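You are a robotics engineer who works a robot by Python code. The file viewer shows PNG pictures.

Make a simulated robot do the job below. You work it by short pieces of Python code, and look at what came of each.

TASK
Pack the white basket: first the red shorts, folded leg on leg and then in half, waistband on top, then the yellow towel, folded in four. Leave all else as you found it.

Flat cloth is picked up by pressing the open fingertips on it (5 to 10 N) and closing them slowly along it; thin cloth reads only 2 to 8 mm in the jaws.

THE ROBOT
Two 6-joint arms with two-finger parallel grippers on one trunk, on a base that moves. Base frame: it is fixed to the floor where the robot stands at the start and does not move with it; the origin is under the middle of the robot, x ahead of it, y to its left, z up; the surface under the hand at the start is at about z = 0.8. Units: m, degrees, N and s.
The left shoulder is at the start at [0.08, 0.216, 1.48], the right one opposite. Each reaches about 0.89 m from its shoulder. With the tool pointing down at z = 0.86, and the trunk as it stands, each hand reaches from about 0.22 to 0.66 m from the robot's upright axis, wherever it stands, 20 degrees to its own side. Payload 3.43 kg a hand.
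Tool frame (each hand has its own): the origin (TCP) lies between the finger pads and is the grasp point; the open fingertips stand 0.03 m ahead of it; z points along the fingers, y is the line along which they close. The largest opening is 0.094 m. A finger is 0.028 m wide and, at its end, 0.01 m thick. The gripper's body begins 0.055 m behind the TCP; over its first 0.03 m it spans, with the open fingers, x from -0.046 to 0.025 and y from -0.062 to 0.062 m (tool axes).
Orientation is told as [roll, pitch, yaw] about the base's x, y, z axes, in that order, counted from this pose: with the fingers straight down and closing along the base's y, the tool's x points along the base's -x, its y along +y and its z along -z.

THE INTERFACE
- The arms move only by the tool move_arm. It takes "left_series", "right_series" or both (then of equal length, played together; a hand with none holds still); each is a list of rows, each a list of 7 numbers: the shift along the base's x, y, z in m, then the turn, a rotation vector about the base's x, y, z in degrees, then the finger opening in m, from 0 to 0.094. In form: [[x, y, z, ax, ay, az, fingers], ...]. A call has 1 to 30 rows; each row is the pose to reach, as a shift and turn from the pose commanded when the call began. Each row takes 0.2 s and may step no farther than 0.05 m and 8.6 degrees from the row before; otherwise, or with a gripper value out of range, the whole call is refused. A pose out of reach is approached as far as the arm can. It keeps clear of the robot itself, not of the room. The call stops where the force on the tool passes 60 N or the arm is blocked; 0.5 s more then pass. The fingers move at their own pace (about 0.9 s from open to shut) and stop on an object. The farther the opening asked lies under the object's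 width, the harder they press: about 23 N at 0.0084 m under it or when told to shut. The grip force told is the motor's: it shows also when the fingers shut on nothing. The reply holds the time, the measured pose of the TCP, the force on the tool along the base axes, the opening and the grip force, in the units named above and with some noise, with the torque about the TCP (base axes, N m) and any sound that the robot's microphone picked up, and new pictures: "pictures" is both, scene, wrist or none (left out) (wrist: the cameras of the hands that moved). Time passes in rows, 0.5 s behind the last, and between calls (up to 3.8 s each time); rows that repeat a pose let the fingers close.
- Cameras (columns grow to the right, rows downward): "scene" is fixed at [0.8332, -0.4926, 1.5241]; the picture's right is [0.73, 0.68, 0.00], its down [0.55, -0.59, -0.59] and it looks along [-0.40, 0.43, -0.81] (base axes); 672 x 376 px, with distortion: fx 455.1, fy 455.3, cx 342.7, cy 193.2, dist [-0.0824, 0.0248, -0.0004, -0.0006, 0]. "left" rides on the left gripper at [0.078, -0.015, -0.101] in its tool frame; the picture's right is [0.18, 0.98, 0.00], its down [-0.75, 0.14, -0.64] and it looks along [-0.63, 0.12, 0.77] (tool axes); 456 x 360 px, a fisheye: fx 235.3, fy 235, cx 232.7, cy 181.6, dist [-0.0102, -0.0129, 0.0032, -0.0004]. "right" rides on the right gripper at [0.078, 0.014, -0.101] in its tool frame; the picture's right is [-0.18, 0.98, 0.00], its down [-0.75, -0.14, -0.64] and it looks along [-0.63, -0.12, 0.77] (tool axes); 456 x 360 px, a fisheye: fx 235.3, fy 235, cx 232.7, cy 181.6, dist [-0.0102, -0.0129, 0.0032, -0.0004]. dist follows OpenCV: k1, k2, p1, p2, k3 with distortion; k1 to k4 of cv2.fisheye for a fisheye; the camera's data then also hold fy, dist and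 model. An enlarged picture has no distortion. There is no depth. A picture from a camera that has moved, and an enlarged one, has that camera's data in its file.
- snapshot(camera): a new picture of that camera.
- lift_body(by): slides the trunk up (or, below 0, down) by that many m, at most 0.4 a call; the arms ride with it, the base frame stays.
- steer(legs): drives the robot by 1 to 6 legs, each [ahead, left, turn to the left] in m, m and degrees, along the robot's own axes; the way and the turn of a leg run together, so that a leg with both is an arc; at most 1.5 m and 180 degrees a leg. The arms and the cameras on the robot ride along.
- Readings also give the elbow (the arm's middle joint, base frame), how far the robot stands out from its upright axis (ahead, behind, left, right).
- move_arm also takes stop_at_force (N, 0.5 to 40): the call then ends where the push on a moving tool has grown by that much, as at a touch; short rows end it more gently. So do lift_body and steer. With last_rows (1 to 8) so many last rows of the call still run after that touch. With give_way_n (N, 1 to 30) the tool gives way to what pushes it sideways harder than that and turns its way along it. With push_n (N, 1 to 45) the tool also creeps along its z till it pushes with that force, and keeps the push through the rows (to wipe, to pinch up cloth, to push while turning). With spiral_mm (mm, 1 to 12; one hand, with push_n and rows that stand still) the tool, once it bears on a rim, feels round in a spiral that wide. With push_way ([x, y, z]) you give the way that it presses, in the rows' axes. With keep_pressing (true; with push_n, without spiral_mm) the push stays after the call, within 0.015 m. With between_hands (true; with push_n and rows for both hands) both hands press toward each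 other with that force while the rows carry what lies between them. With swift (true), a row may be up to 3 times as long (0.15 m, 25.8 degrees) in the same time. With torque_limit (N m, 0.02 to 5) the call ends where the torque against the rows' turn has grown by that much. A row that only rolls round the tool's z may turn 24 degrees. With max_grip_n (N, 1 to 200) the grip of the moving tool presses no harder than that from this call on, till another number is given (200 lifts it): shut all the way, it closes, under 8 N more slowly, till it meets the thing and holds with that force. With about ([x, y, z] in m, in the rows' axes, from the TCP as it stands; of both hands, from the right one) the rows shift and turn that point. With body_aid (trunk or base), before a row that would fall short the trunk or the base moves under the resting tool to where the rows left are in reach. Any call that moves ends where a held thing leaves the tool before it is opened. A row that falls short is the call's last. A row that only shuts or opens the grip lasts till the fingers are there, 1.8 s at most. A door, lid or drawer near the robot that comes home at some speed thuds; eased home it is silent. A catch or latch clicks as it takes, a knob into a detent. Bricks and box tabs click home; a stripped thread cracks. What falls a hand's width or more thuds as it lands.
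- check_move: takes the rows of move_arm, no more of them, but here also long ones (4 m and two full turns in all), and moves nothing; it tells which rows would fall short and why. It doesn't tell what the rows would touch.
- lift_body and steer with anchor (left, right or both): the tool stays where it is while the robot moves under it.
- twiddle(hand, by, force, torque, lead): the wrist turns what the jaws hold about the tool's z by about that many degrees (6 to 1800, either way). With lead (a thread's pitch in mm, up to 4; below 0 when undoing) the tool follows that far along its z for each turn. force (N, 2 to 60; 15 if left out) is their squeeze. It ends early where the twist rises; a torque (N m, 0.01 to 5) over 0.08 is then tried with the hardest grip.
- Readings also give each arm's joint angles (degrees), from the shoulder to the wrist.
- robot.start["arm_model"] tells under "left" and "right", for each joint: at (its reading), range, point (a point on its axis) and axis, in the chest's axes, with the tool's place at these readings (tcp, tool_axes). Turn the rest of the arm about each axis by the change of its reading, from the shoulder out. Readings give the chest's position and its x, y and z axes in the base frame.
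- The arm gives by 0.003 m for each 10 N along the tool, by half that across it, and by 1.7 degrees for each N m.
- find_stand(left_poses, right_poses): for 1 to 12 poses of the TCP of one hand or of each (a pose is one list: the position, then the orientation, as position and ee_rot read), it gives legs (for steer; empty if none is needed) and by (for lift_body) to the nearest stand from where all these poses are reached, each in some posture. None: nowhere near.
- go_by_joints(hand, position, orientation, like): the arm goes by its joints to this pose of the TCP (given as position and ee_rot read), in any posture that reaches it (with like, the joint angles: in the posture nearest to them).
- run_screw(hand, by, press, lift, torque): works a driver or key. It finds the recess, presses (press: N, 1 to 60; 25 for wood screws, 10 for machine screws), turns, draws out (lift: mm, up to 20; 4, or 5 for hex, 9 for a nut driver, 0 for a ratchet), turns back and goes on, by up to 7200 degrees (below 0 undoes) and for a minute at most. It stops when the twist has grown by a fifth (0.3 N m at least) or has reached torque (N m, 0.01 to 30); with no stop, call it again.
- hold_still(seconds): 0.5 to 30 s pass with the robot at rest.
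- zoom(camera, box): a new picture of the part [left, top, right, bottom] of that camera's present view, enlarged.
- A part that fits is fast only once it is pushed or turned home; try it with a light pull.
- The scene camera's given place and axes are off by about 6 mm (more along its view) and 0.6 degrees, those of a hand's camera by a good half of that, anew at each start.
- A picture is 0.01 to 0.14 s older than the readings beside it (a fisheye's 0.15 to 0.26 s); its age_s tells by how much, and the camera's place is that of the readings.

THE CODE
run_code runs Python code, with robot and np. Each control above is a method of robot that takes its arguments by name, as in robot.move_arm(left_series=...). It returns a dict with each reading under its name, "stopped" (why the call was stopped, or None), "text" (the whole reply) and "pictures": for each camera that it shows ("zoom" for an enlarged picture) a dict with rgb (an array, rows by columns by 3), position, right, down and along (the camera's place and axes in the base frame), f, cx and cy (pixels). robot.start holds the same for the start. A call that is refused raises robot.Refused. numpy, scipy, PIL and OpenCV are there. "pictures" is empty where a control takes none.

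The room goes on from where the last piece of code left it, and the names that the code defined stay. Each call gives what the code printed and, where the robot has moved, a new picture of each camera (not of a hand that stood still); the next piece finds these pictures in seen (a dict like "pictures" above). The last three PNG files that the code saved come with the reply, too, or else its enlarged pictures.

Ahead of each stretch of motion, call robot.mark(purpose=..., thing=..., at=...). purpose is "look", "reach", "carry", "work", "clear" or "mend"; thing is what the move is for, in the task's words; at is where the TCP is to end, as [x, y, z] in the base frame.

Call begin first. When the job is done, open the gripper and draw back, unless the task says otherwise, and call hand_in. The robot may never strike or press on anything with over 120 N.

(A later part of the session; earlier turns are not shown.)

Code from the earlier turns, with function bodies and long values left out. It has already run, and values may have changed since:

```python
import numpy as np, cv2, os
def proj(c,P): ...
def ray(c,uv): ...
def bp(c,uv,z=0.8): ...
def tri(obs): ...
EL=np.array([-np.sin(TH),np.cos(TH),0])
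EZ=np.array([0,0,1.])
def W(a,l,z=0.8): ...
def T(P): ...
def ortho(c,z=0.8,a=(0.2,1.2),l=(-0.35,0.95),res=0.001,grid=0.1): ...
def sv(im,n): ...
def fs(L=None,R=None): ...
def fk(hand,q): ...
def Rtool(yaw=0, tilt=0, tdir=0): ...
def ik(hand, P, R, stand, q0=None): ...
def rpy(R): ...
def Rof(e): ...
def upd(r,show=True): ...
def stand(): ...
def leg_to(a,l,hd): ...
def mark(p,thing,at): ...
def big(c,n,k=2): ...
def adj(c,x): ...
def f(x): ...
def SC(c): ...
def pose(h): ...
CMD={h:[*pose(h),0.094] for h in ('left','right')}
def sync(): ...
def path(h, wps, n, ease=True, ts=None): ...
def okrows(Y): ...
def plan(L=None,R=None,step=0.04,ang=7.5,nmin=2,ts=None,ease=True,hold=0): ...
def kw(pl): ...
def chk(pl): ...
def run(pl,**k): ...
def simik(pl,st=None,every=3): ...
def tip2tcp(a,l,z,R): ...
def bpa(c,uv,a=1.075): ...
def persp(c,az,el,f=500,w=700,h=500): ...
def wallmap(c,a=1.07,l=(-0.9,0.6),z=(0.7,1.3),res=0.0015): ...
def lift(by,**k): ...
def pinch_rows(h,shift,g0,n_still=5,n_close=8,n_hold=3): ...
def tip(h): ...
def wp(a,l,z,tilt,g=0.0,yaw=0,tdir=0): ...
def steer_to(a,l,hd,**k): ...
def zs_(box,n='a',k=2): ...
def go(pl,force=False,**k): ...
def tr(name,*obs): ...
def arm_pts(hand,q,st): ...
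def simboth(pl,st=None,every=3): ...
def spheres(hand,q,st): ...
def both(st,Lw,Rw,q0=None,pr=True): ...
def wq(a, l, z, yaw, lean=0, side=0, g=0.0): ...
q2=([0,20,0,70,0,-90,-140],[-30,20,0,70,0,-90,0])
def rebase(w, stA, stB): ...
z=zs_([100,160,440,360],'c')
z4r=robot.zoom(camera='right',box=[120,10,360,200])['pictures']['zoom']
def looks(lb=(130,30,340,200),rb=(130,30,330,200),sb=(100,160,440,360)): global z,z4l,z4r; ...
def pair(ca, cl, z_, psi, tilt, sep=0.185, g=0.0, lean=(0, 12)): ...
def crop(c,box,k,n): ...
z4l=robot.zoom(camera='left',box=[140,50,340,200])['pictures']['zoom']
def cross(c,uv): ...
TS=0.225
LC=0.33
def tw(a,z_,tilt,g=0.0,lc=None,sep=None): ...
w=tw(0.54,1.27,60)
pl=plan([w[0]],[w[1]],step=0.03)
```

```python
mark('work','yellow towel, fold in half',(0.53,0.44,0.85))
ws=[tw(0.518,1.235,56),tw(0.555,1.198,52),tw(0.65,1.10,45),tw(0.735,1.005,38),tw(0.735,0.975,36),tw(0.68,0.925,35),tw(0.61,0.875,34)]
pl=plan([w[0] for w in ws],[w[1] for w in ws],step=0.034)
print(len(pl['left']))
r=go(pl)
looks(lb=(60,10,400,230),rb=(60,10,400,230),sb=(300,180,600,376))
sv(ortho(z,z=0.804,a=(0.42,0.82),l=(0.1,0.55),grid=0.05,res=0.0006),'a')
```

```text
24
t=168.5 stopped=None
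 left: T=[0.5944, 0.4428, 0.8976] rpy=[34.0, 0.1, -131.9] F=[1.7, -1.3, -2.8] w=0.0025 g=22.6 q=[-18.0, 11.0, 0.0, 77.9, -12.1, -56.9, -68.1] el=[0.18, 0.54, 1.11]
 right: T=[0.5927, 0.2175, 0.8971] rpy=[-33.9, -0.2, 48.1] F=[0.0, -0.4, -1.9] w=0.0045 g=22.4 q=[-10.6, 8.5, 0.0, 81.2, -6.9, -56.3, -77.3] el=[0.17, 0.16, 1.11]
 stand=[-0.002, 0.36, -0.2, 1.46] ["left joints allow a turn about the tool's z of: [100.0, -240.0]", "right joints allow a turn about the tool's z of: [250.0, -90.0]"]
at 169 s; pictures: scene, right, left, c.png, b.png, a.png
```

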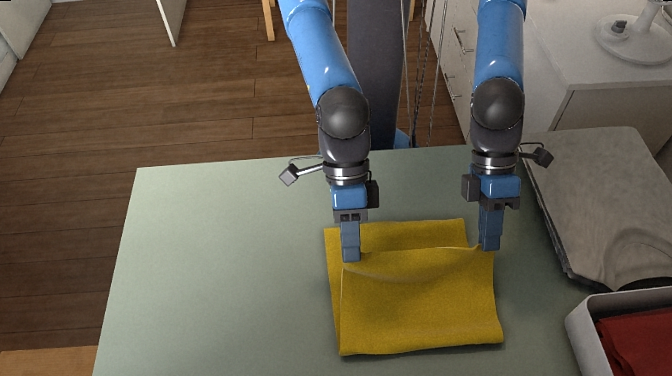

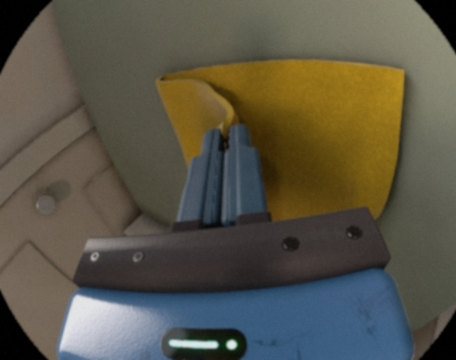

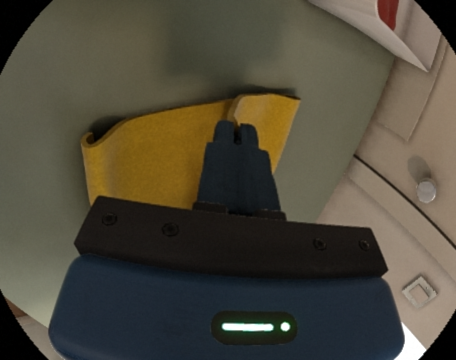

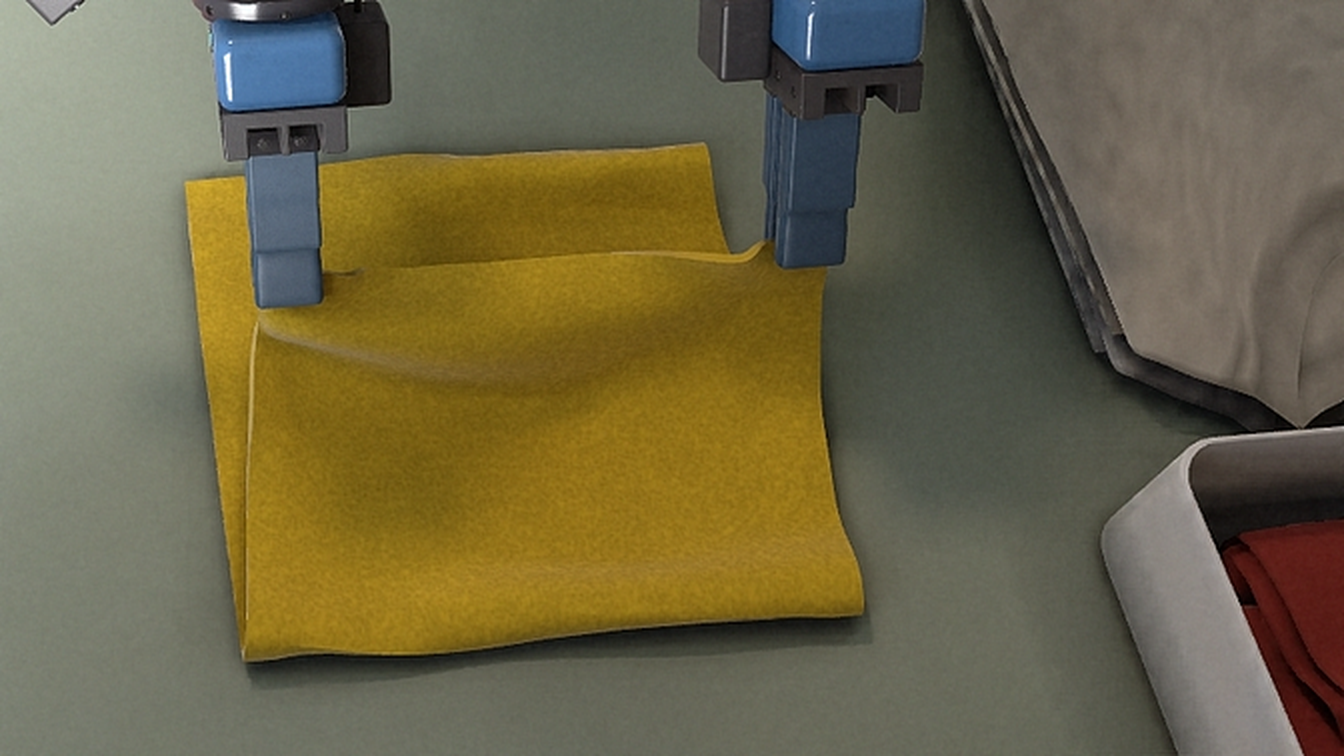

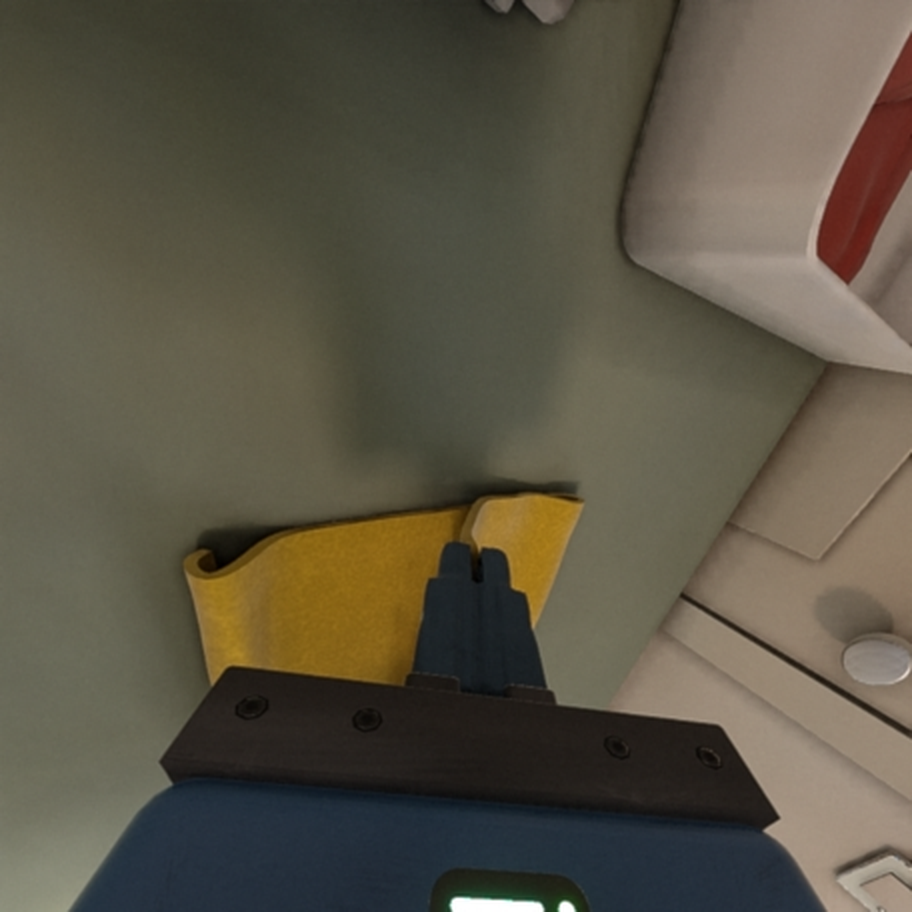

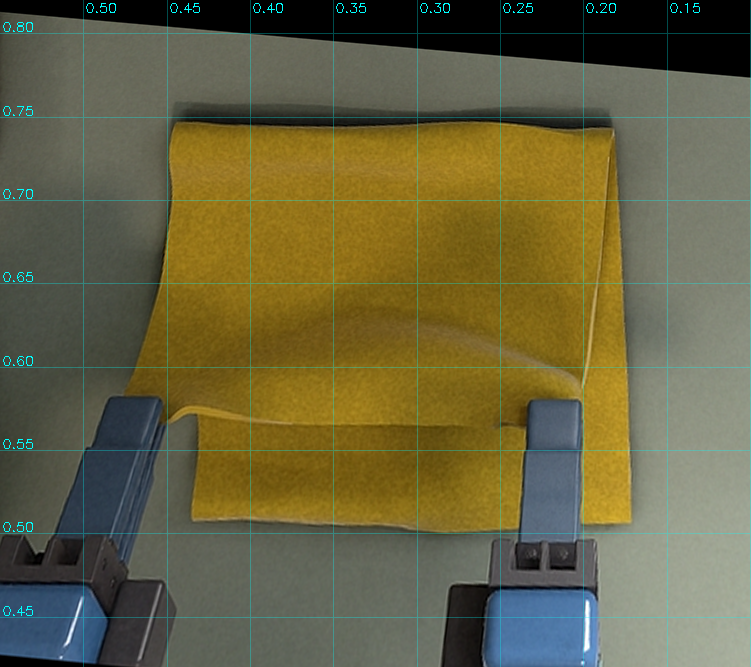

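```python
LC=0.306
pl=plan([wq(0.56,0.424,0.85,-92,36),wq(0.517,0.419,0.821,-92,38)],[wq(0.563,0.199,0.85,88,36),wq(0.524,0.194,0.821,88,38)],step=0.02)
r=go(pl)
mark('clear','yellow towel',(0.47,0.42,0.92))
pl=plan([wq(0.497,0.419,0.84,-92,36,0,0.03),wq(0.475,0.425,0.895,-96,28,0,0.04)],[wq(0.504,0.194,0.84,88,36,0,0.03),wq(0.475,0.19,0.895,82,28,0,0.04)],step=0.025,ts=[0,0.4,1])
for h in pl:
    pl[h][:,6]=np.maximum(pl[h][:,6],0.03)
    pl[h]=np.vstack([[0,0,0,0,0,0,0.028],pl[h]])
r=go(pl)
looks(lb=(100,10,400,230),rb=(60,10,360,230),sb=(300,180,600,376))
sv(ortho(z,z=0.806,a=(0.42,0.82),l=(0.1,0.55),grid=0.05,res=0.0006),'a')
```

```text
t=170.6 stopped=None
 left: T=[0.4992, 0.4189, 0.8431] rpy=[37.8, 1.1, -133.6] F=[1.0, -1.9, -0.5] w=0.0025 g=22.6 q=[-27.5, -1.6, 0.0, 81.7, -22.4, -47.8, -54.1] el=[0.1, 0.56, 1.1]
 right: T=[0.505, 0.1941, 0.8423] rpy=[-37.9, -1.4, 46.2] F=[-2.3, 0.0, -0.3] w=0.0045 g=21.8 q=[-9.8, -5.9, 0.0, 86.0, -8.8, -42.9, -73.5] el=[0.08, 0.14, 1.1]
 stand=[-0.002, 0.36, -0.2, 1.46] ["left joints allow a turn about the tool's z of: [110.0, -220.0]", "right joints allow a turn about the tool's z of: [240.0, -100.0]"]
t=172.9 stopped=None
 left: T=[0.4615, 0.4257, 0.9196] rpy=[27.8, 2.7, -137.4] F=[0.2, -0.5, -4.2] w=0.0396 g=0.0 q=[-27.1, -5.3, 0.0, 103.0, -12.8, -72.8, -67.8] el=[0.08, 0.57, 1.1]
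 right: T=[0.4607, 0.1901, 0.919] rpy=[-27.6, -3.6, 40.6] F=[0.1, 1.6, -0.6] w=0.0394 g=0.1 q=[-9.7, -10.3, 0.0, 107.7, -5.1, -69.9, -71.4] el=[0.05, 0.14, 1.1]
 stand=[-0.002, 0.36, -0.2, 1.46] ["left joints allow a turn about the tool's z of: [100.0, -240.0]", "right joints allow a turn about the tool's z of: [240.0, -100.0]"]
at 173 s; pictures: scene, right, left, c.png, b.png, a.png
```

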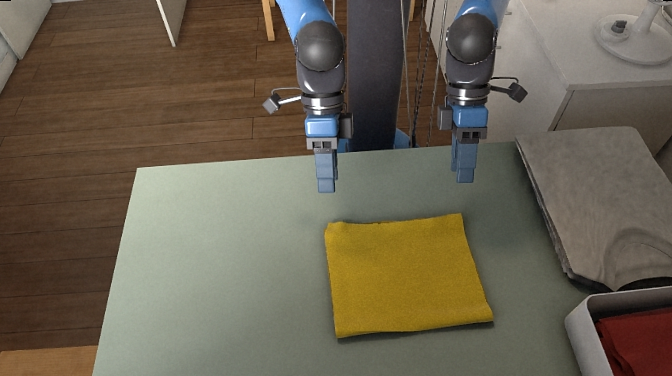

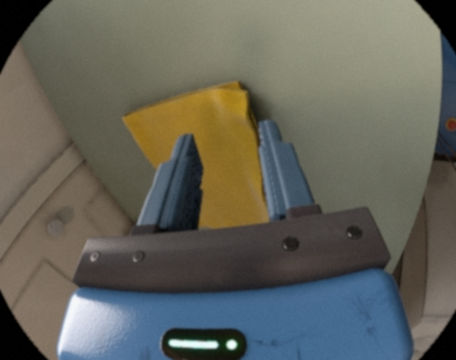

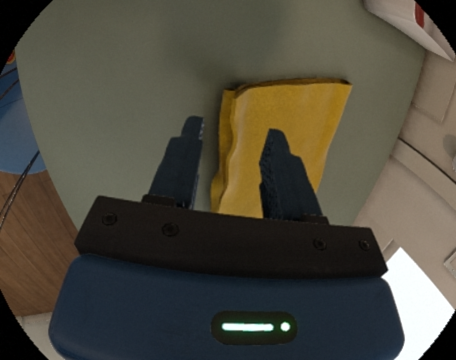

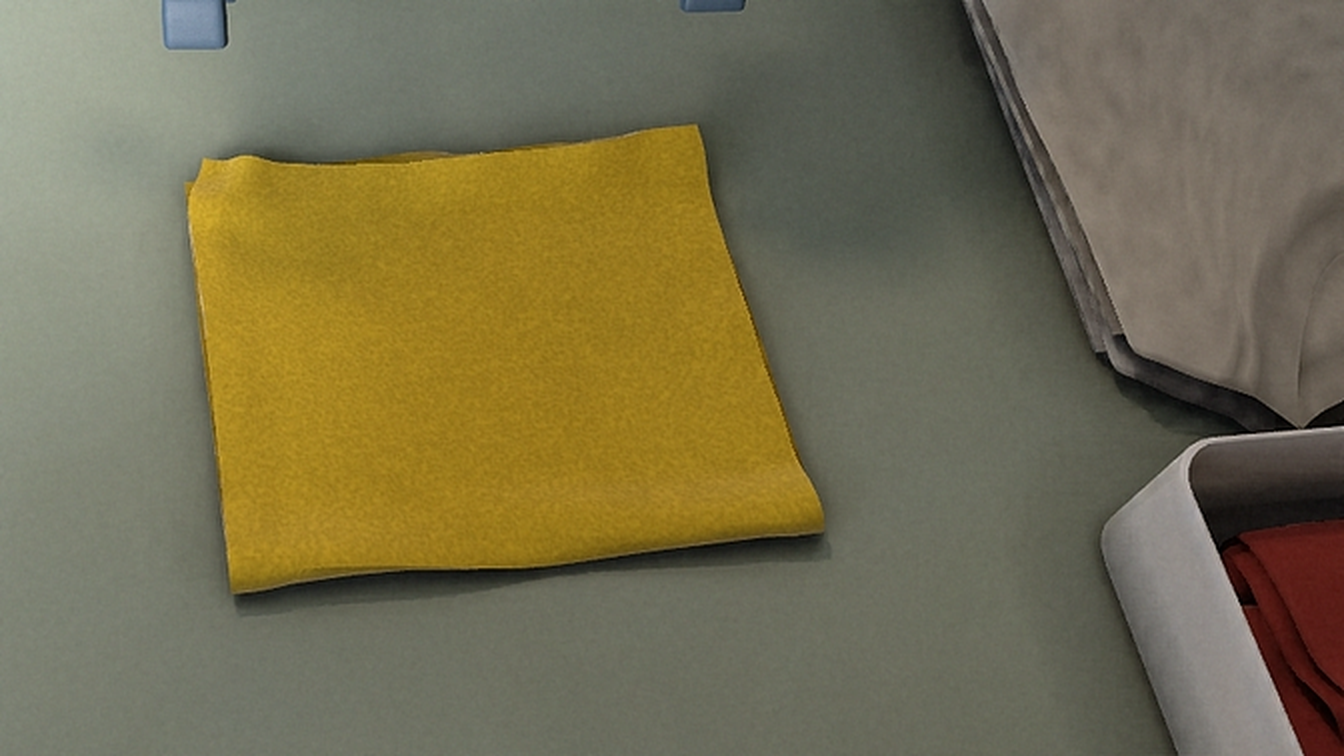

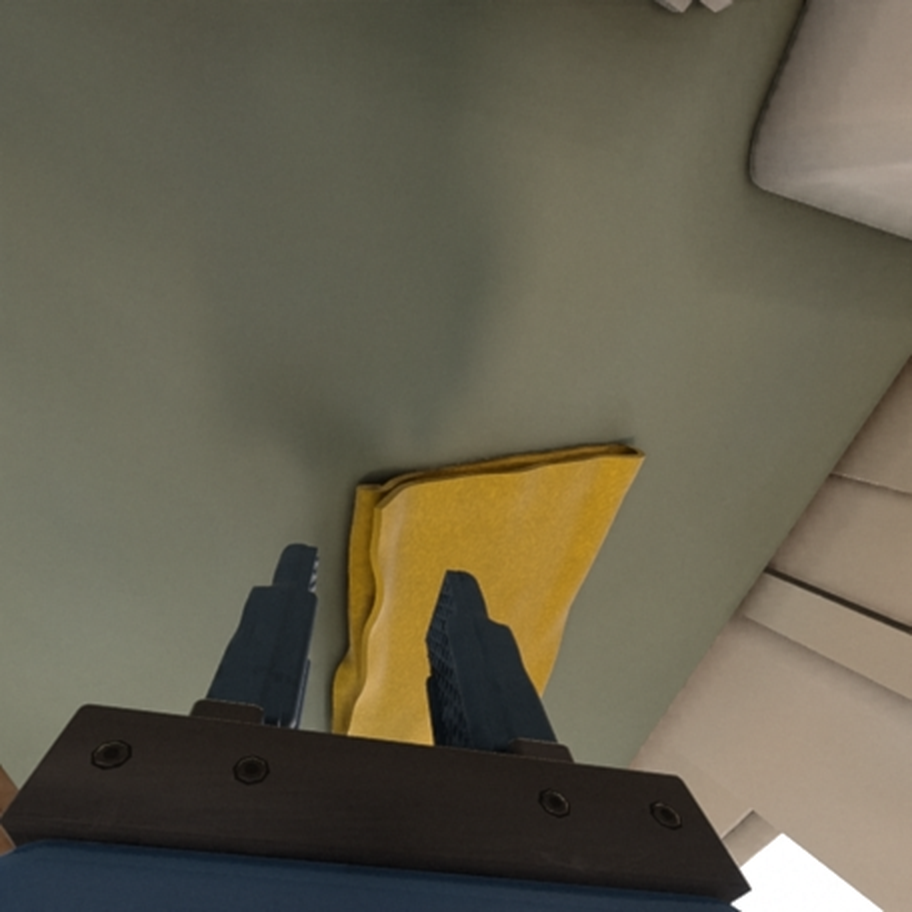

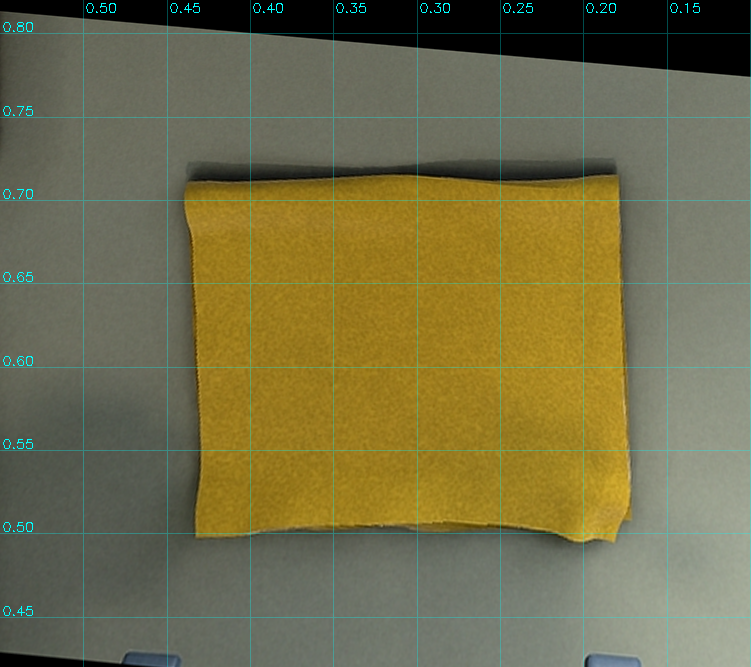

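```python
for st in [(0.12,0.46,-30,1.46),(0.15,0.46,-30,1.46),(0.15,0.45,-25,1.46)]:
    print('pinch');both(st,wq(0.686,0.192,0.806,-180,0,9),wq(0.527,0.19,0.808,0,10,9),q2)
    both(st,wq(0.686,0.30,0.90,-180,-2,-8),wq(0.527,0.30,0.90,0,12,0),q2)
    both(st,wq(0.686,0.415,0.825,-180,-4,-28),wq(0.527,0.415,0.825,0,14,-8),q2)
    both(st,wq(0.686,0.45,0.89,-180,-4,-25),wq(0.527,0.44,0.89,0,14,-5),q2)
    print('fold grip');both(st,wq(0.68,0.325,0.81,-180,0,10),wq(0.535,0.325,0.81,0,16,10),q2)
```

```text
pinch
[0.12, 0.46, -30.0, 1.46] err 0.035 0.0 clr 0.053 22 22 [-19, 48, 0, 12, -6, -61, -128] [-19, 10, 0, 73, 11, -75, -12] el [0.49, 0.38, 1.24] [0.18, 0.21, 1.11]
[0.12, 0.46, -30.0, 1.46] err 0.0 0.0 clr 0.047 12 17 [-5, 21, 0, 75, 8, -93, -145] [-40, 7, 0, 94, -2, -89, 9] el [0.43, 0.51, 1.13] [0.16, 0.25, 1.11]
[0.12, 0.46, -30.0, 1.46] err 0.004 0.0 clr 0.022 10 17 [18, 11, 0, 72, 28, -82, -172] [-59, 15, 0, 69, -14, -76, 30] el [0.4, 0.59, 1.11] [0.2, 0.3, 1.12]
[0.12, 0.46, -30.0, 1.46] err 0.0 0.0 clr 0.018 10 17 [22, 8, 0, 87, 25, -96, -170] [-60, 15, 0, 81, -11, -86, 29] el [0.39, 0.59, 1.11] [0.19, 0.3, 1.12]
fold grip
[0.12, 0.46, -30.0, 1.46] err 0.0 0.0 clr 0.046 12 17 [-10, 28, 0, 47, -8, -82, -138] [-38, 7, 0, 76, 8, -66, 7] el [0.45, 0.48, 1.16] [0.16, 0.24, 1.11]
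pinch
[0.15, 0.46, -30.0, 1.46] err 0.023 0.0 clr 0.058 22 22 [-21, 47, 0, 12, -6, -63, -126] [-18, 5, 0, 79, 11, -77, -13] el [0.51, 0.38, 1.24] [0.18, 0.22, 1.1]
[0.15, 0.46, -30.0, 1.46] err 0.0 0.0 clr 0.052 12 17 [-7, 17, 0, 82, 8, -95, -143] [-40, 3, 0, 99, -2, -90, 10] el [0.44, 0.52, 1.12] [0.16, 0.24, 1.1]
[0.15, 0.46, -30.0, 1.46] err 0.0 0.0 clr 0.025 10 17 [18, 6, 0, 78, 28, -83, -172] [-61, 11, 0, 75, -14, -78, 32] el [0.4, 0.59, 1.1] [0.2, 0.29, 1.11]
[0.15, 0.46, -30.0, 1.46] err 0.0 0.0 clr 0.021 10 17 [21, 4, 0, 93, 25, -97, -169] [-62, 11, 0, 87, -12, -88, 31] el [0.39, 0.6, 1.1] [0.2, 0.29, 1.11]
fold grip
[0.15, 0.46, -30.0, 1.46] err 0.0 0.0 clr 0.047 12 17 [-12, 23, 0, 56, -7, -85, -137] [-38, 2, 0, 82, 8, -67, 8] el [0.46, 0.49, 1.14] [0.16, 0.24, 1.1]
pinch
[0.15, 0.45, -25.0, 1.46] err 0.031 0.0 clr 0.055 22 22 [-26, 48, 0, 12, -6, -62, -127] [-14, 2, 0, 84, 11, -77, -12] el [0.5, 0.39, 1.24] [0.18, 0.21, 1.1]
[0.15, 0.45, -25.0, 1.46] err 0.0 0.0 clr 0.051 12 17 [-11, 19, 0, 78, 8, -94, -143] [-38, 0, 0, 102, -3, -91, 13] el [0.44, 0.52, 1.13] [0.17, 0.23, 1.1]
[0.15, 0.45, -25.0, 1.46] err 0.0 0.0 clr 0.027 10 17 [12, 8, 0, 75, 28, -82, -172] [-59, 9, 0, 77, -15, -79, 35] el [0.4, 0.59, 1.11] [0.21, 0.27, 1.11]
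[0.15, 0.45, -25.0, 1.46] err 0.0 0.0 clr 0.022 10 17 [16, 6, 0, 90, 25, -96, -169] [-60, 9, 0, 89, -12, -89, 34] el [0.39, 0.6, 1.1] [0.21, 0.28, 1.11]
fold grip
[0.15, 0.45, -25.0, 1.46] err 0.0 0.0 clr 0.048 12 17 [-17, 26, 0, 51, -7, -84, -137] [-36, -1, 0, 86, 7, -67, 11] el [0.46, 0.48, 1.15] [0.16, 0.23, 1.1]
at 173 s; pictures: none, as the robot has not moved
```

```python
stT=(0.15,0.46,-30,1.38); s=stand()
for w in [(wq(0.686,0.192,0.806,-180,0,9),wq(0.527,0.19,0.808,0,10,9)),(wq(0.686,0.30,0.905,-176,-2,-8),wq(0.527,0.30,0.905,0,12,0)),(wq(0.686,0.415,0.825,-172,-4,-22),wq(0.527,0.415,0.825,0,14,-8)),(wq(0.686,0.44,0.885,-172,-4,-20),wq(0.527,0.44,0.885,0,14,-5)),(wq(0.68,0.325,0.81,-180,0,10),wq(0.535,0.325,0.81,0,16,10))]: both(stT,*w,q2)
Lh=rebase(wq(0.686,0.195,0.865,-180,0,8,0.048),s,stT); Rh=rebase(wq(0.527,0.192,0.865,0,10,8,0.048),s,stT)
print(T(Lh[0]),T(Rh[0]))
pl=plan([Lh],[Rh],ang=8); simboth(pl,every=4)
mark('reach','yellow towel, right side corners',(0.686,0.19,0.835))
r=go(pl)
r=steer_to(*stT[:3])
r=lift(1.38-stand()[3])
looks(lb=(130,10,350,200),rb=(120,10,340,200),sb=(280,180,580,376))
a=ortho(z4r,z=0.806,a=(0.47,0.74),l=(0.12,0.30),res=0.0004,grid=0.02); b=ortho(z4l,z=0.806,a=(0.47,0.74),l=(0.12,0.30),res=0.0004,grid=0.02)
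sv(np.hstack([a,b]),'c')
```

```text
[0.15, 0.46, -30.0, 1.38] err 0.0 0.0 clr 0.059 13 17 [-22, 43, 0, 35, -6, -85, -128] [-18, 4, 0, 95, 11, -91, -10] el [0.5, 0.39, 1.14] [0.17, 0.22, 1.02]
[0.15, 0.46, -30.0, 1.38] err 0.0 0.0 clr 0.052 11 20 [-7, 19, 0, 94, 8, -109, -136] [-40, 6, 0, 111, -2, -105, 9] el [0.45, 0.52, 1.05] [0.18, 0.25, 1.02]
[0.15, 0.46, -30.0, 1.38] err 0.0 0.0 clr 0.014 10 17 [14, 5, 0, 95, 22, -98, -154] [-61, 10, 0, 91, -14, -92, 28] el [0.39, 0.59, 1.02] [0.2, 0.28, 1.03]
[0.15, 0.46, -30.0, 1.38] err 0.0 0.0 clr 0.019 10 20 [17, 6, 0, 105, 22, -109, -152] [-62, 12, 0, 98, -12, -101, 28] el [0.4, 0.59, 1.02] [0.21, 0.29, 1.03]
[0.15, 0.46, -30.0, 1.38] err 0.0 0.0 clr 0.038 12 17 [-12, 20, 0, 75, -8, -101, -139] [-38, 1, 0, 98, 7, -82, 10] el [0.44, 0.5, 1.05] [0.15, 0.24, 1.02]
[0.59732088 0.3932201  0.97420804] [0.456285   0.30906403 0.97375671]
[-0.0, 0.36, -0.2, 1.46] err 0.0 0.0 clr 0.086 17 17 [-23, 7, 0, 95, -6, -86, -91] [-14, -5, 0, 108, -3, -84, -50] el [0.15, 0.54, 1.1] [0.08, 0.15, 1.1]
[-0.0, 0.36, -0.2, 1.46] err 0.0 0.0 clr 0.063 22 22 [-21, 27, 0, 73, -3, -98, -118] [-18, 2, 0, 106, 4, -97, -22] el [0.26, 0.51, 1.15] [0.13, 0.16, 1.1]
[-0.0, 0.36, -0.2, 1.46] err 0.0 0.0 clr 0.054 13 17 [-21, 38, 0, 55, -5, -99, -129] [-19, 5, 0, 104, 10, -101, -8] el [0.31, 0.48, 1.2] [0.14, 0.17, 1.1]
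t=175.8 stopped=None
 left: T=[0.5983, 0.3936, 0.9721] rpy=[-8.1, 0.0, 167.6] F=[1.0, 0.4, -1.9] w=0.0486 g=0.0 q=[-20.9, 38.3, 0.0, 54.1, -5.2, -98.8, -129.9] el=[0.31, 0.48, 1.2]
 right: T=[0.4561, 0.3092, 0.9712] rpy=[8.3, -10.0, -14.0] F=[-2.9, -0.1, 0.4] w=0.0465 g=0.0 q=[-19.0, 5.2, 0.0, 103.9, 9.9, -100.4, -7.2] el=[0.14, 0.16, 1.1]
 stand=[-0.002, 0.36, -0.2, 1.46] ["left joints allow a turn about the tool's z of: [40.0, -300.0]", "right joints allow a turn about the tool's z of: [180.0, -160.0]"]
leg [  0.122   0.137 -29.8  ]
t=177.8 stopped=None
 left: T=[0.6864, 0.1983, 0.9731] rpy=[-8.1, 0.1, 138.5] F=[1.9, -2.2, -1.5] w=0.0486 g=0.0 q=[-20.9, 38.3, 0.0, 54.2, -5.2, -98.8, -129.8] el=[0.48, 0.41, 1.2]
 right: T=[0.5211, 0.1941, 0.9718] rpy=[8.3, -10.1, -43.2] F=[-1.8, 0.6, 0.5] w=0.0465 g=0.0 q=[-19.0, 5.2, 0.0, 103.9, 9.9, -100.4, -7.3] el=[0.18, 0.22, 1.1]
 stand=[0.148, 0.457, -29.3, 1.46] []
t=179.3 stopped=None
 left: T=[0.6887, 0.1984, 0.8928] rpy=[-8.1, 0.0, 138.5] F=[0.8, -0.7, -1.2] w=0.0486 g=0.0 q=[-20.9, 38.3, 0.0, 54.3, -5.2, -98.8, -129.9] el=[0.48, 0.41, 1.12]
 right: T=[0.5231, 0.1938, 0.8918] rpy=[8.3, -10.0, -43.2] F=[-2.5, -1.3, -0.6] w=0.0465 g=0.0 q=[-19.0, 5.2, 0.0, 103.9, 9.9, -100.4, -7.3] el=[0.18, 0.22, 1.02]
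 stand=[0.148, 0.457, -29.3, 1.38] []
at 179 s; pictures: scene, right, left, a.png, b.png, c.png
```

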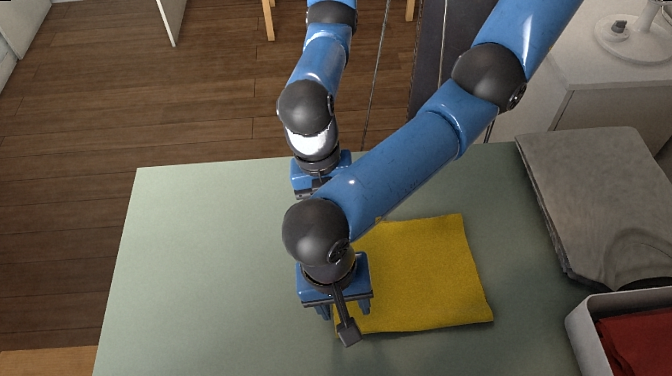

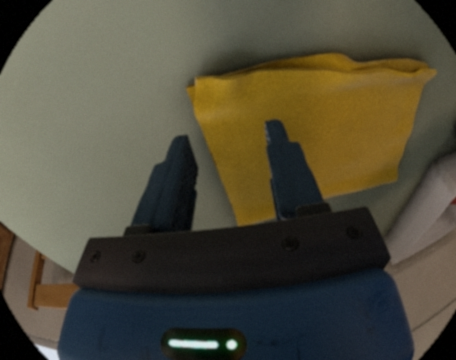

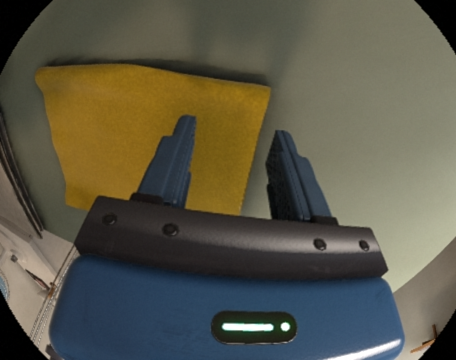

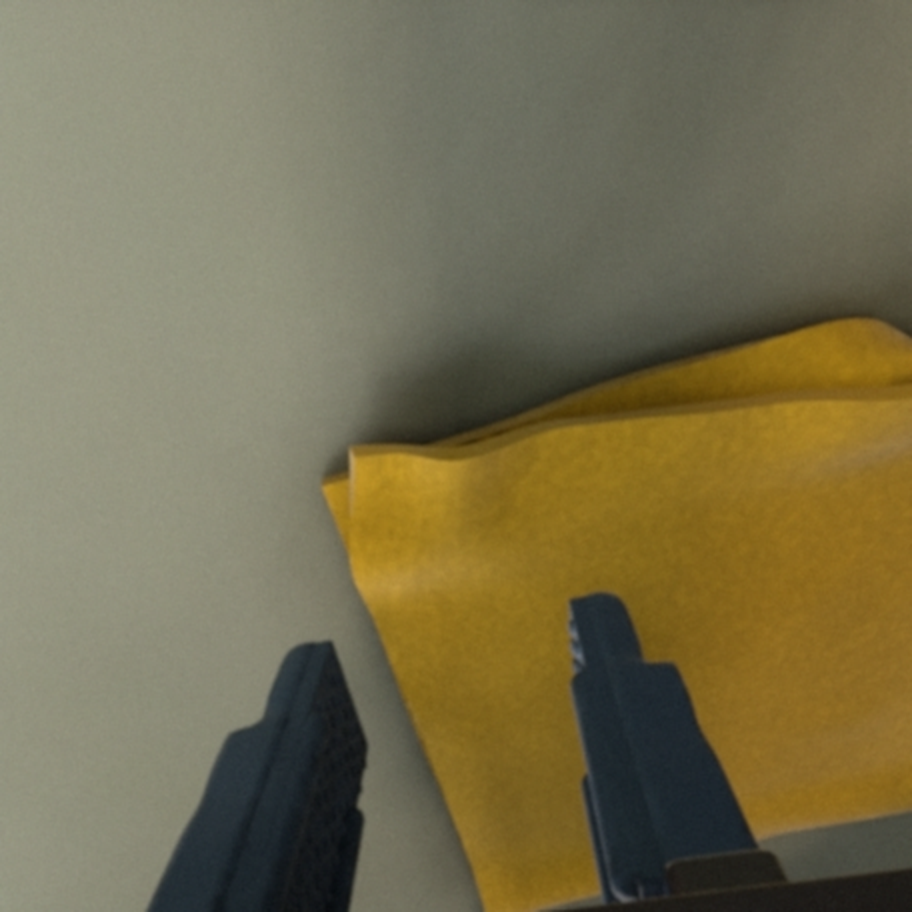

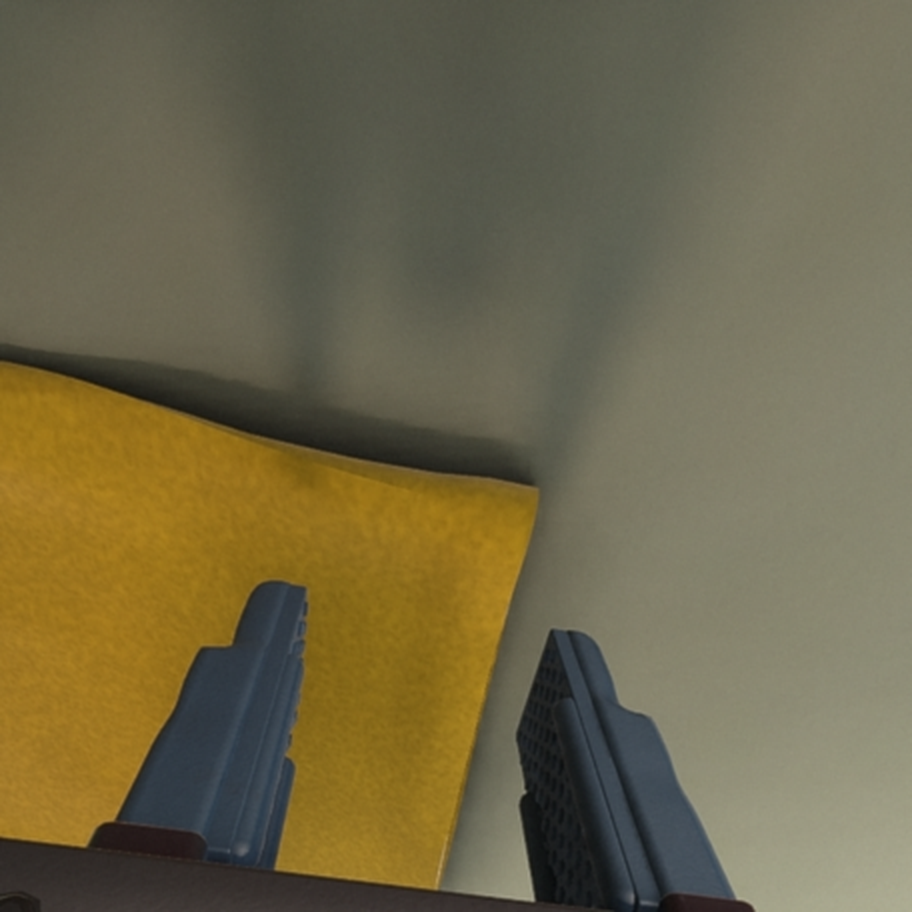

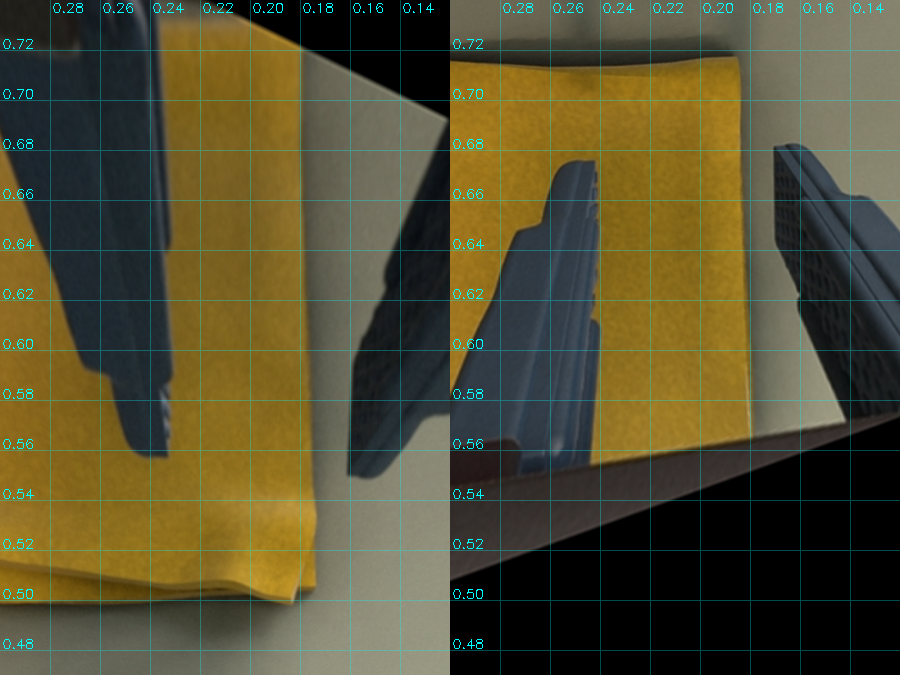

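```python
pl=plan([wq(0.690,0.199,0.807,-180,0,9,0.048)],[wq(0.527,0.191,0.809,0,10,9,0.048)],step=0.02)
r=go(pl)
mark('work','yellow towel, pinch side',(0.69,0.208,0.833))
pl={h:pinch_rows(h,0.012*EL-0.003*EZ,0.048,3,8,3) for h in ('left','right')}
r=run(pl,push_n=6,push_way=[0,0,-1])
looks(lb=(140,40,340,200),rb=(130,40,330,200),sb=(280,180,580,376))
```

```text
t=181.2 stopped=None
 left: T=[0.6903, 0.1944, 0.8362] rpy=[-8.7, 0.0, 138.0] F=[0.3, -1.2, 1.7] w=0.0486 g=0.1 q=[-21.2, 43.4, 0.0, 34.4, -5.6, -84.5, -128.7] el=[0.5, 0.4, 1.14]
 right: T=[0.5223, 0.1863, 0.8372] rpy=[9.2, -9.9, -43.6] F=[-1.2, 0.6, 2.7] w=0.0465 g=0.0 q=[-17.5, 4.4, 0.0, 94.9, 10.8, -91.2, -10.0] el=[0.17, 0.22, 1.02]
 stand=[0.148, 0.457, -29.3, 1.38] ["left joints allow a turn about the tool's z of: [40.0, -300.0]", "right joints allow a turn about the tool's z of: [180.0, -160.0]"]
t=184.4 stopped=None
 left: T=[0.6902, 0.2044, 0.835] rpy=[-9.2, 0.3, 138.2] F=[0.0, -3.0, 6.4] w=0.0089 g=23.0 q=[-20.6, 41.2, 0.0, 38.2, -6.1, -86.3, -129.1] el=[0.49, 0.41, 1.13]
 right: T=[0.5215, 0.1975, 0.8368] rpy=[9.1, -10.1, -43.6] F=[-4.2, -1.4, 7.8] w=0.0087 g=22.2 q=[-19.1, 3.9, 0.0, 95.4, 10.5, -90.7, -8.5] el=[0.17, 0.22, 1.02]
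 stand=[0.148, 0.457, -29.3, 1.38] ["left joints allow a turn about the tool's z of: [40.0, -300.0]", "right joints allow a turn about the tool's z of: [180.0, -160.0]"]
 resync left 0.0023
 resync right 0.0019
at 184 s; pictures: scene, right, left, c.png, a.png, b.png
```

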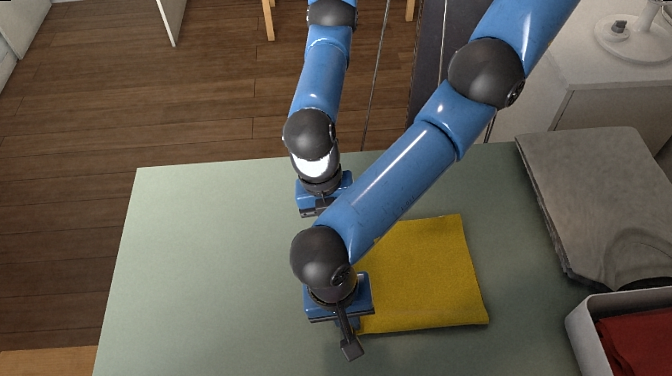

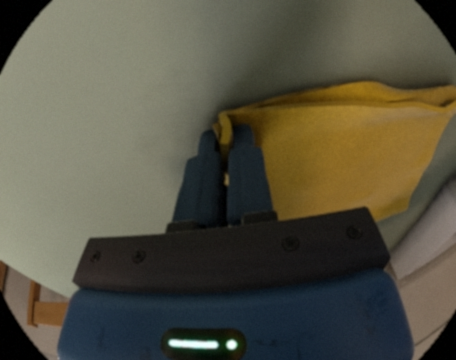

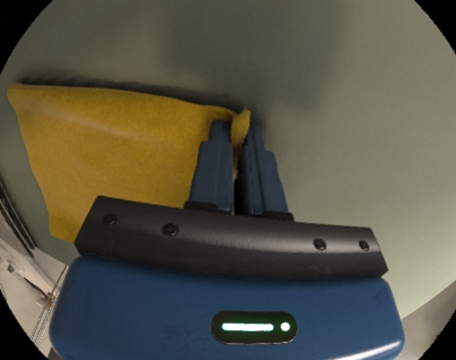

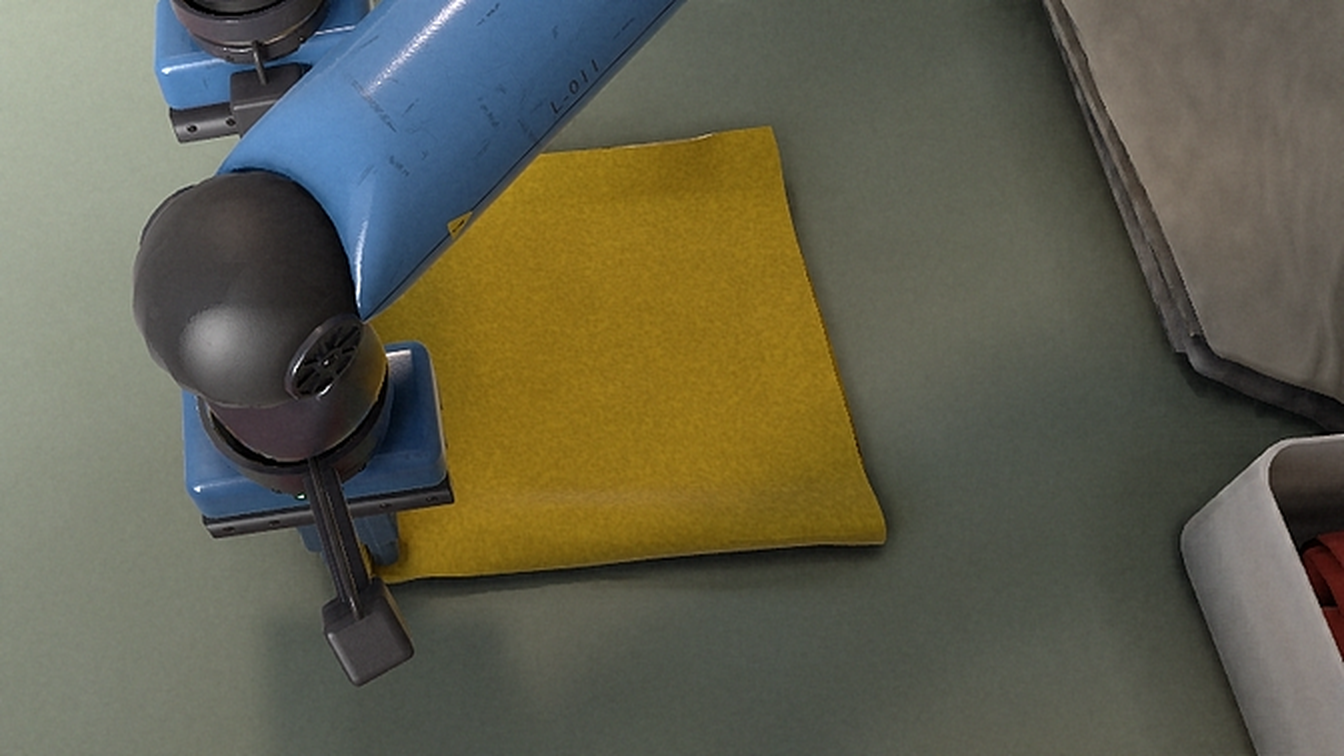

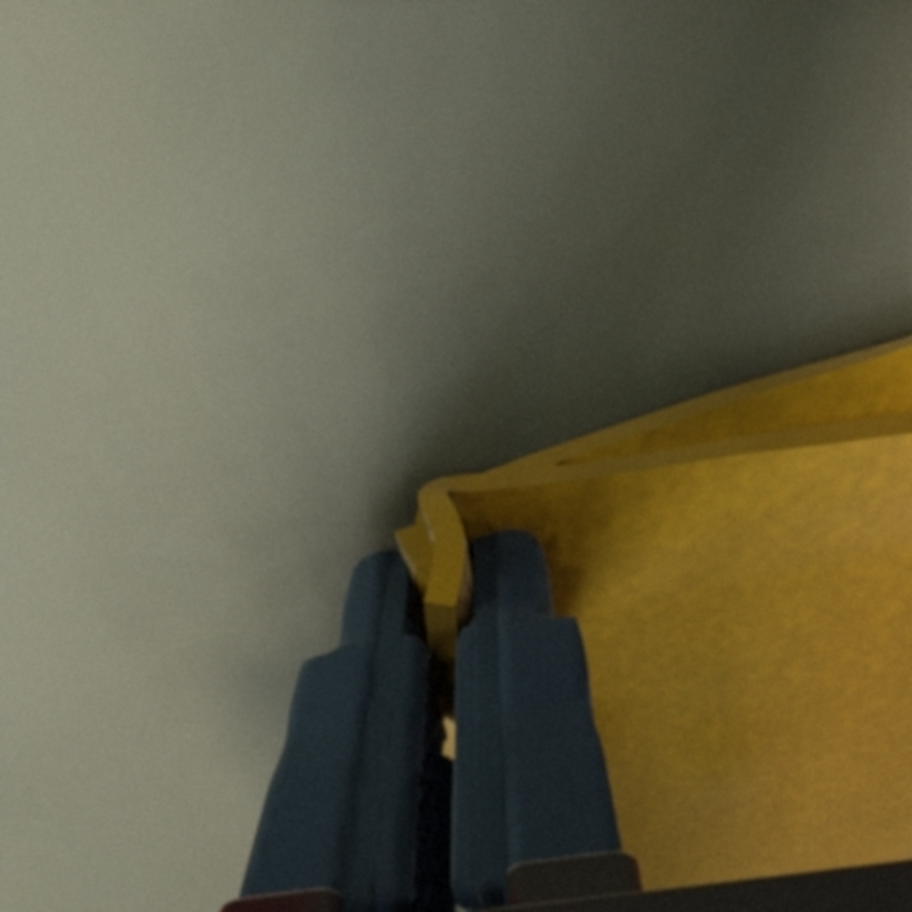

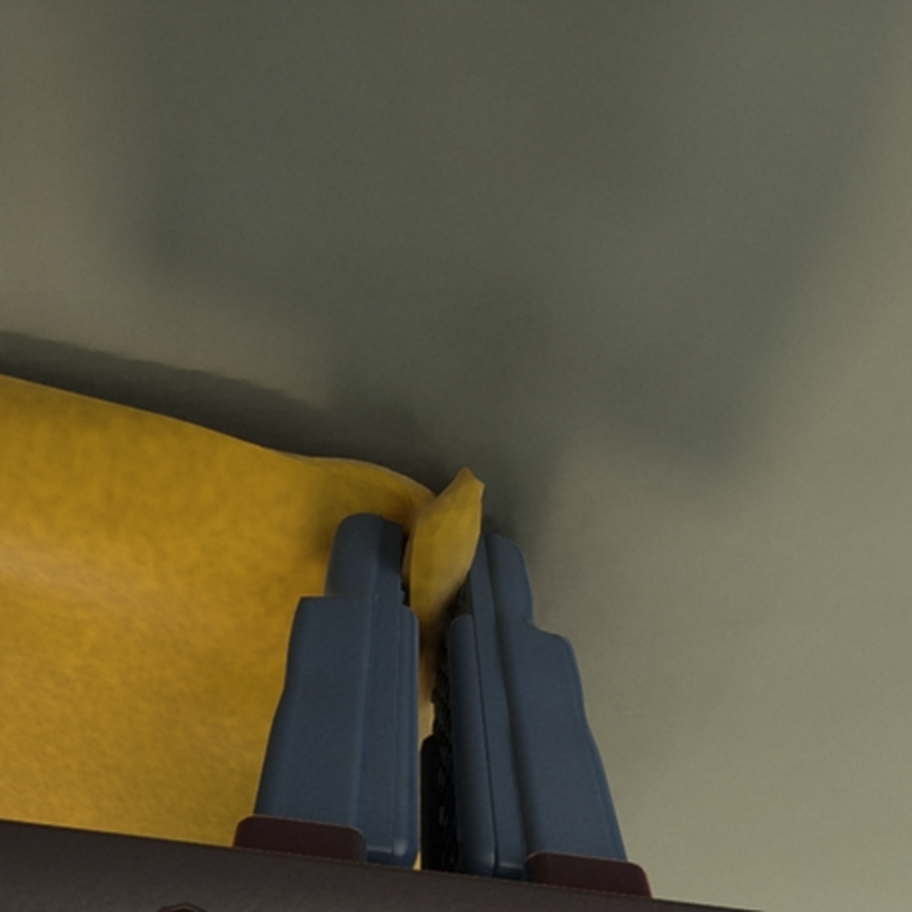

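```python
for h in CMD: CMD[h][2]=0.0
print(tip('left'),tip('right'), T(bp(z,np.array([(773,127),(858,450),(800,260)])/2,0.807)).round(3))
L=[wq(0.690,0.228,0.858,-179,-1,4),wq(0.690,0.30,0.897,-176,-2,-8),wq(0.689,0.365,0.872,-174,-4,-17),wq(0.689,0.398,0.829,-172,-4,-22)]
R=[wq(0.527,0.222,0.858,0,11,6),wq(0.527,0.297,0.897,0,13,2),wq(0.526,0.365,0.872,0,16,0),wq(0.526,0.399,0.832,0,17,-3)]
pl=plan(L,R,step=0.022); simboth(pl)
mark('work','yellow towel, fold in four',(0.69,0.41,0.857))
r=go(pl)
looks(lb=(110,20,370,200),rb=(90,20,350,200),sb=(340,180,580,376))
```

```text
[0.69032308 0.20923052 0.80538632] [0.52683582 0.20208114 0.80763664] [[0.5   0.431 0.807]
 [0.673 0.428 0.807]
 [0.576 0.426 0.807]]
[0.15, 0.46, -29.3, 1.38] err 0.0 0.0 clr 0.059 12 17 [-19, 35, 0, 56, -4, -96, -131] [-22, 3, 0, 102, 8, -96, -5] el [0.48, 0.43, 1.1] [0.17, 0.22, 1.02]
[0.15, 0.46, -29.3, 1.38] err 0.0 0.0 clr 0.061 12 17 [-15, 28, 0, 73, 0, -103, -134] [-28, 4, 0, 108, 5, -100, 0] el [0.47, 0.46, 1.08] [0.17, 0.23, 1.02]
[0.15, 0.46, -29.3, 1.38] err 0.0 0.0 clr 0.061 11 20 [-8, 20, 0, 91, 7, -108, -137] [-37, 4, 0, 111, 0, -103, 9] el [0.45, 0.51, 1.05] [0.18, 0.24, 1.02]
[0.15, 0.46, -29.3, 1.38] err 0.0 0.0 clr 0.06 11 20 [1, 13, 0, 97, 15, -106, -143] [-47, 4, 0, 109, -4, -98, 17] el [0.43, 0.55, 1.04] [0.17, 0.25, 1.02]
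[0.15, 0.46, -29.3, 1.38] err 0.0 0.0 clr 0.058 10 17 [8, 9, 0, 96, 20, -102, -148] [-53, 5, 0, 103, -8, -93, 23] el [0.41, 0.57, 1.03] [0.17, 0.26, 1.02]
[0.15, 0.46, -29.3, 1.38] err 0.0 0.0 clr 0.044 10 17 [12, 7, 0, 93, 22, -97, -152] [-57, 6, 0, 97, -10, -89, 26] el [0.4, 0.58, 1.03] [0.18, 0.26, 1.02]
t=188.5 stopped=None
 left: T=[0.6919, 0.4112, 0.8536] rpy=[21.4, -6.8, 143.6] F=[-0.6, -0.7, 0.6] w=0.0075 g=21.2 q=[11.8, 7.6, 0.0, 92.2, 22.4, -96.7, -152.4] el=[0.4, 0.58, 1.03]
 right: T=[0.5182, 0.402, 0.8577] rpy=[-2.9, -16.7, -41.0] F=[-1.9, -0.5, -1.3] w=0.007 g=18.1 q=[-56.4, 5.7, 0.0, 96.5, -9.9, -88.3, 25.7] el=[0.18, 0.27, 1.02]
 stand=[0.148, 0.457, -29.3, 1.38] ["left joints allow a turn about the tool's z of: [20.0, -320.0]", "right joints allow a turn about the tool's z of: [140.0, -190.0]"]
at 188 s; pictures: scene, right, left, c.png, a.png, b.png
```

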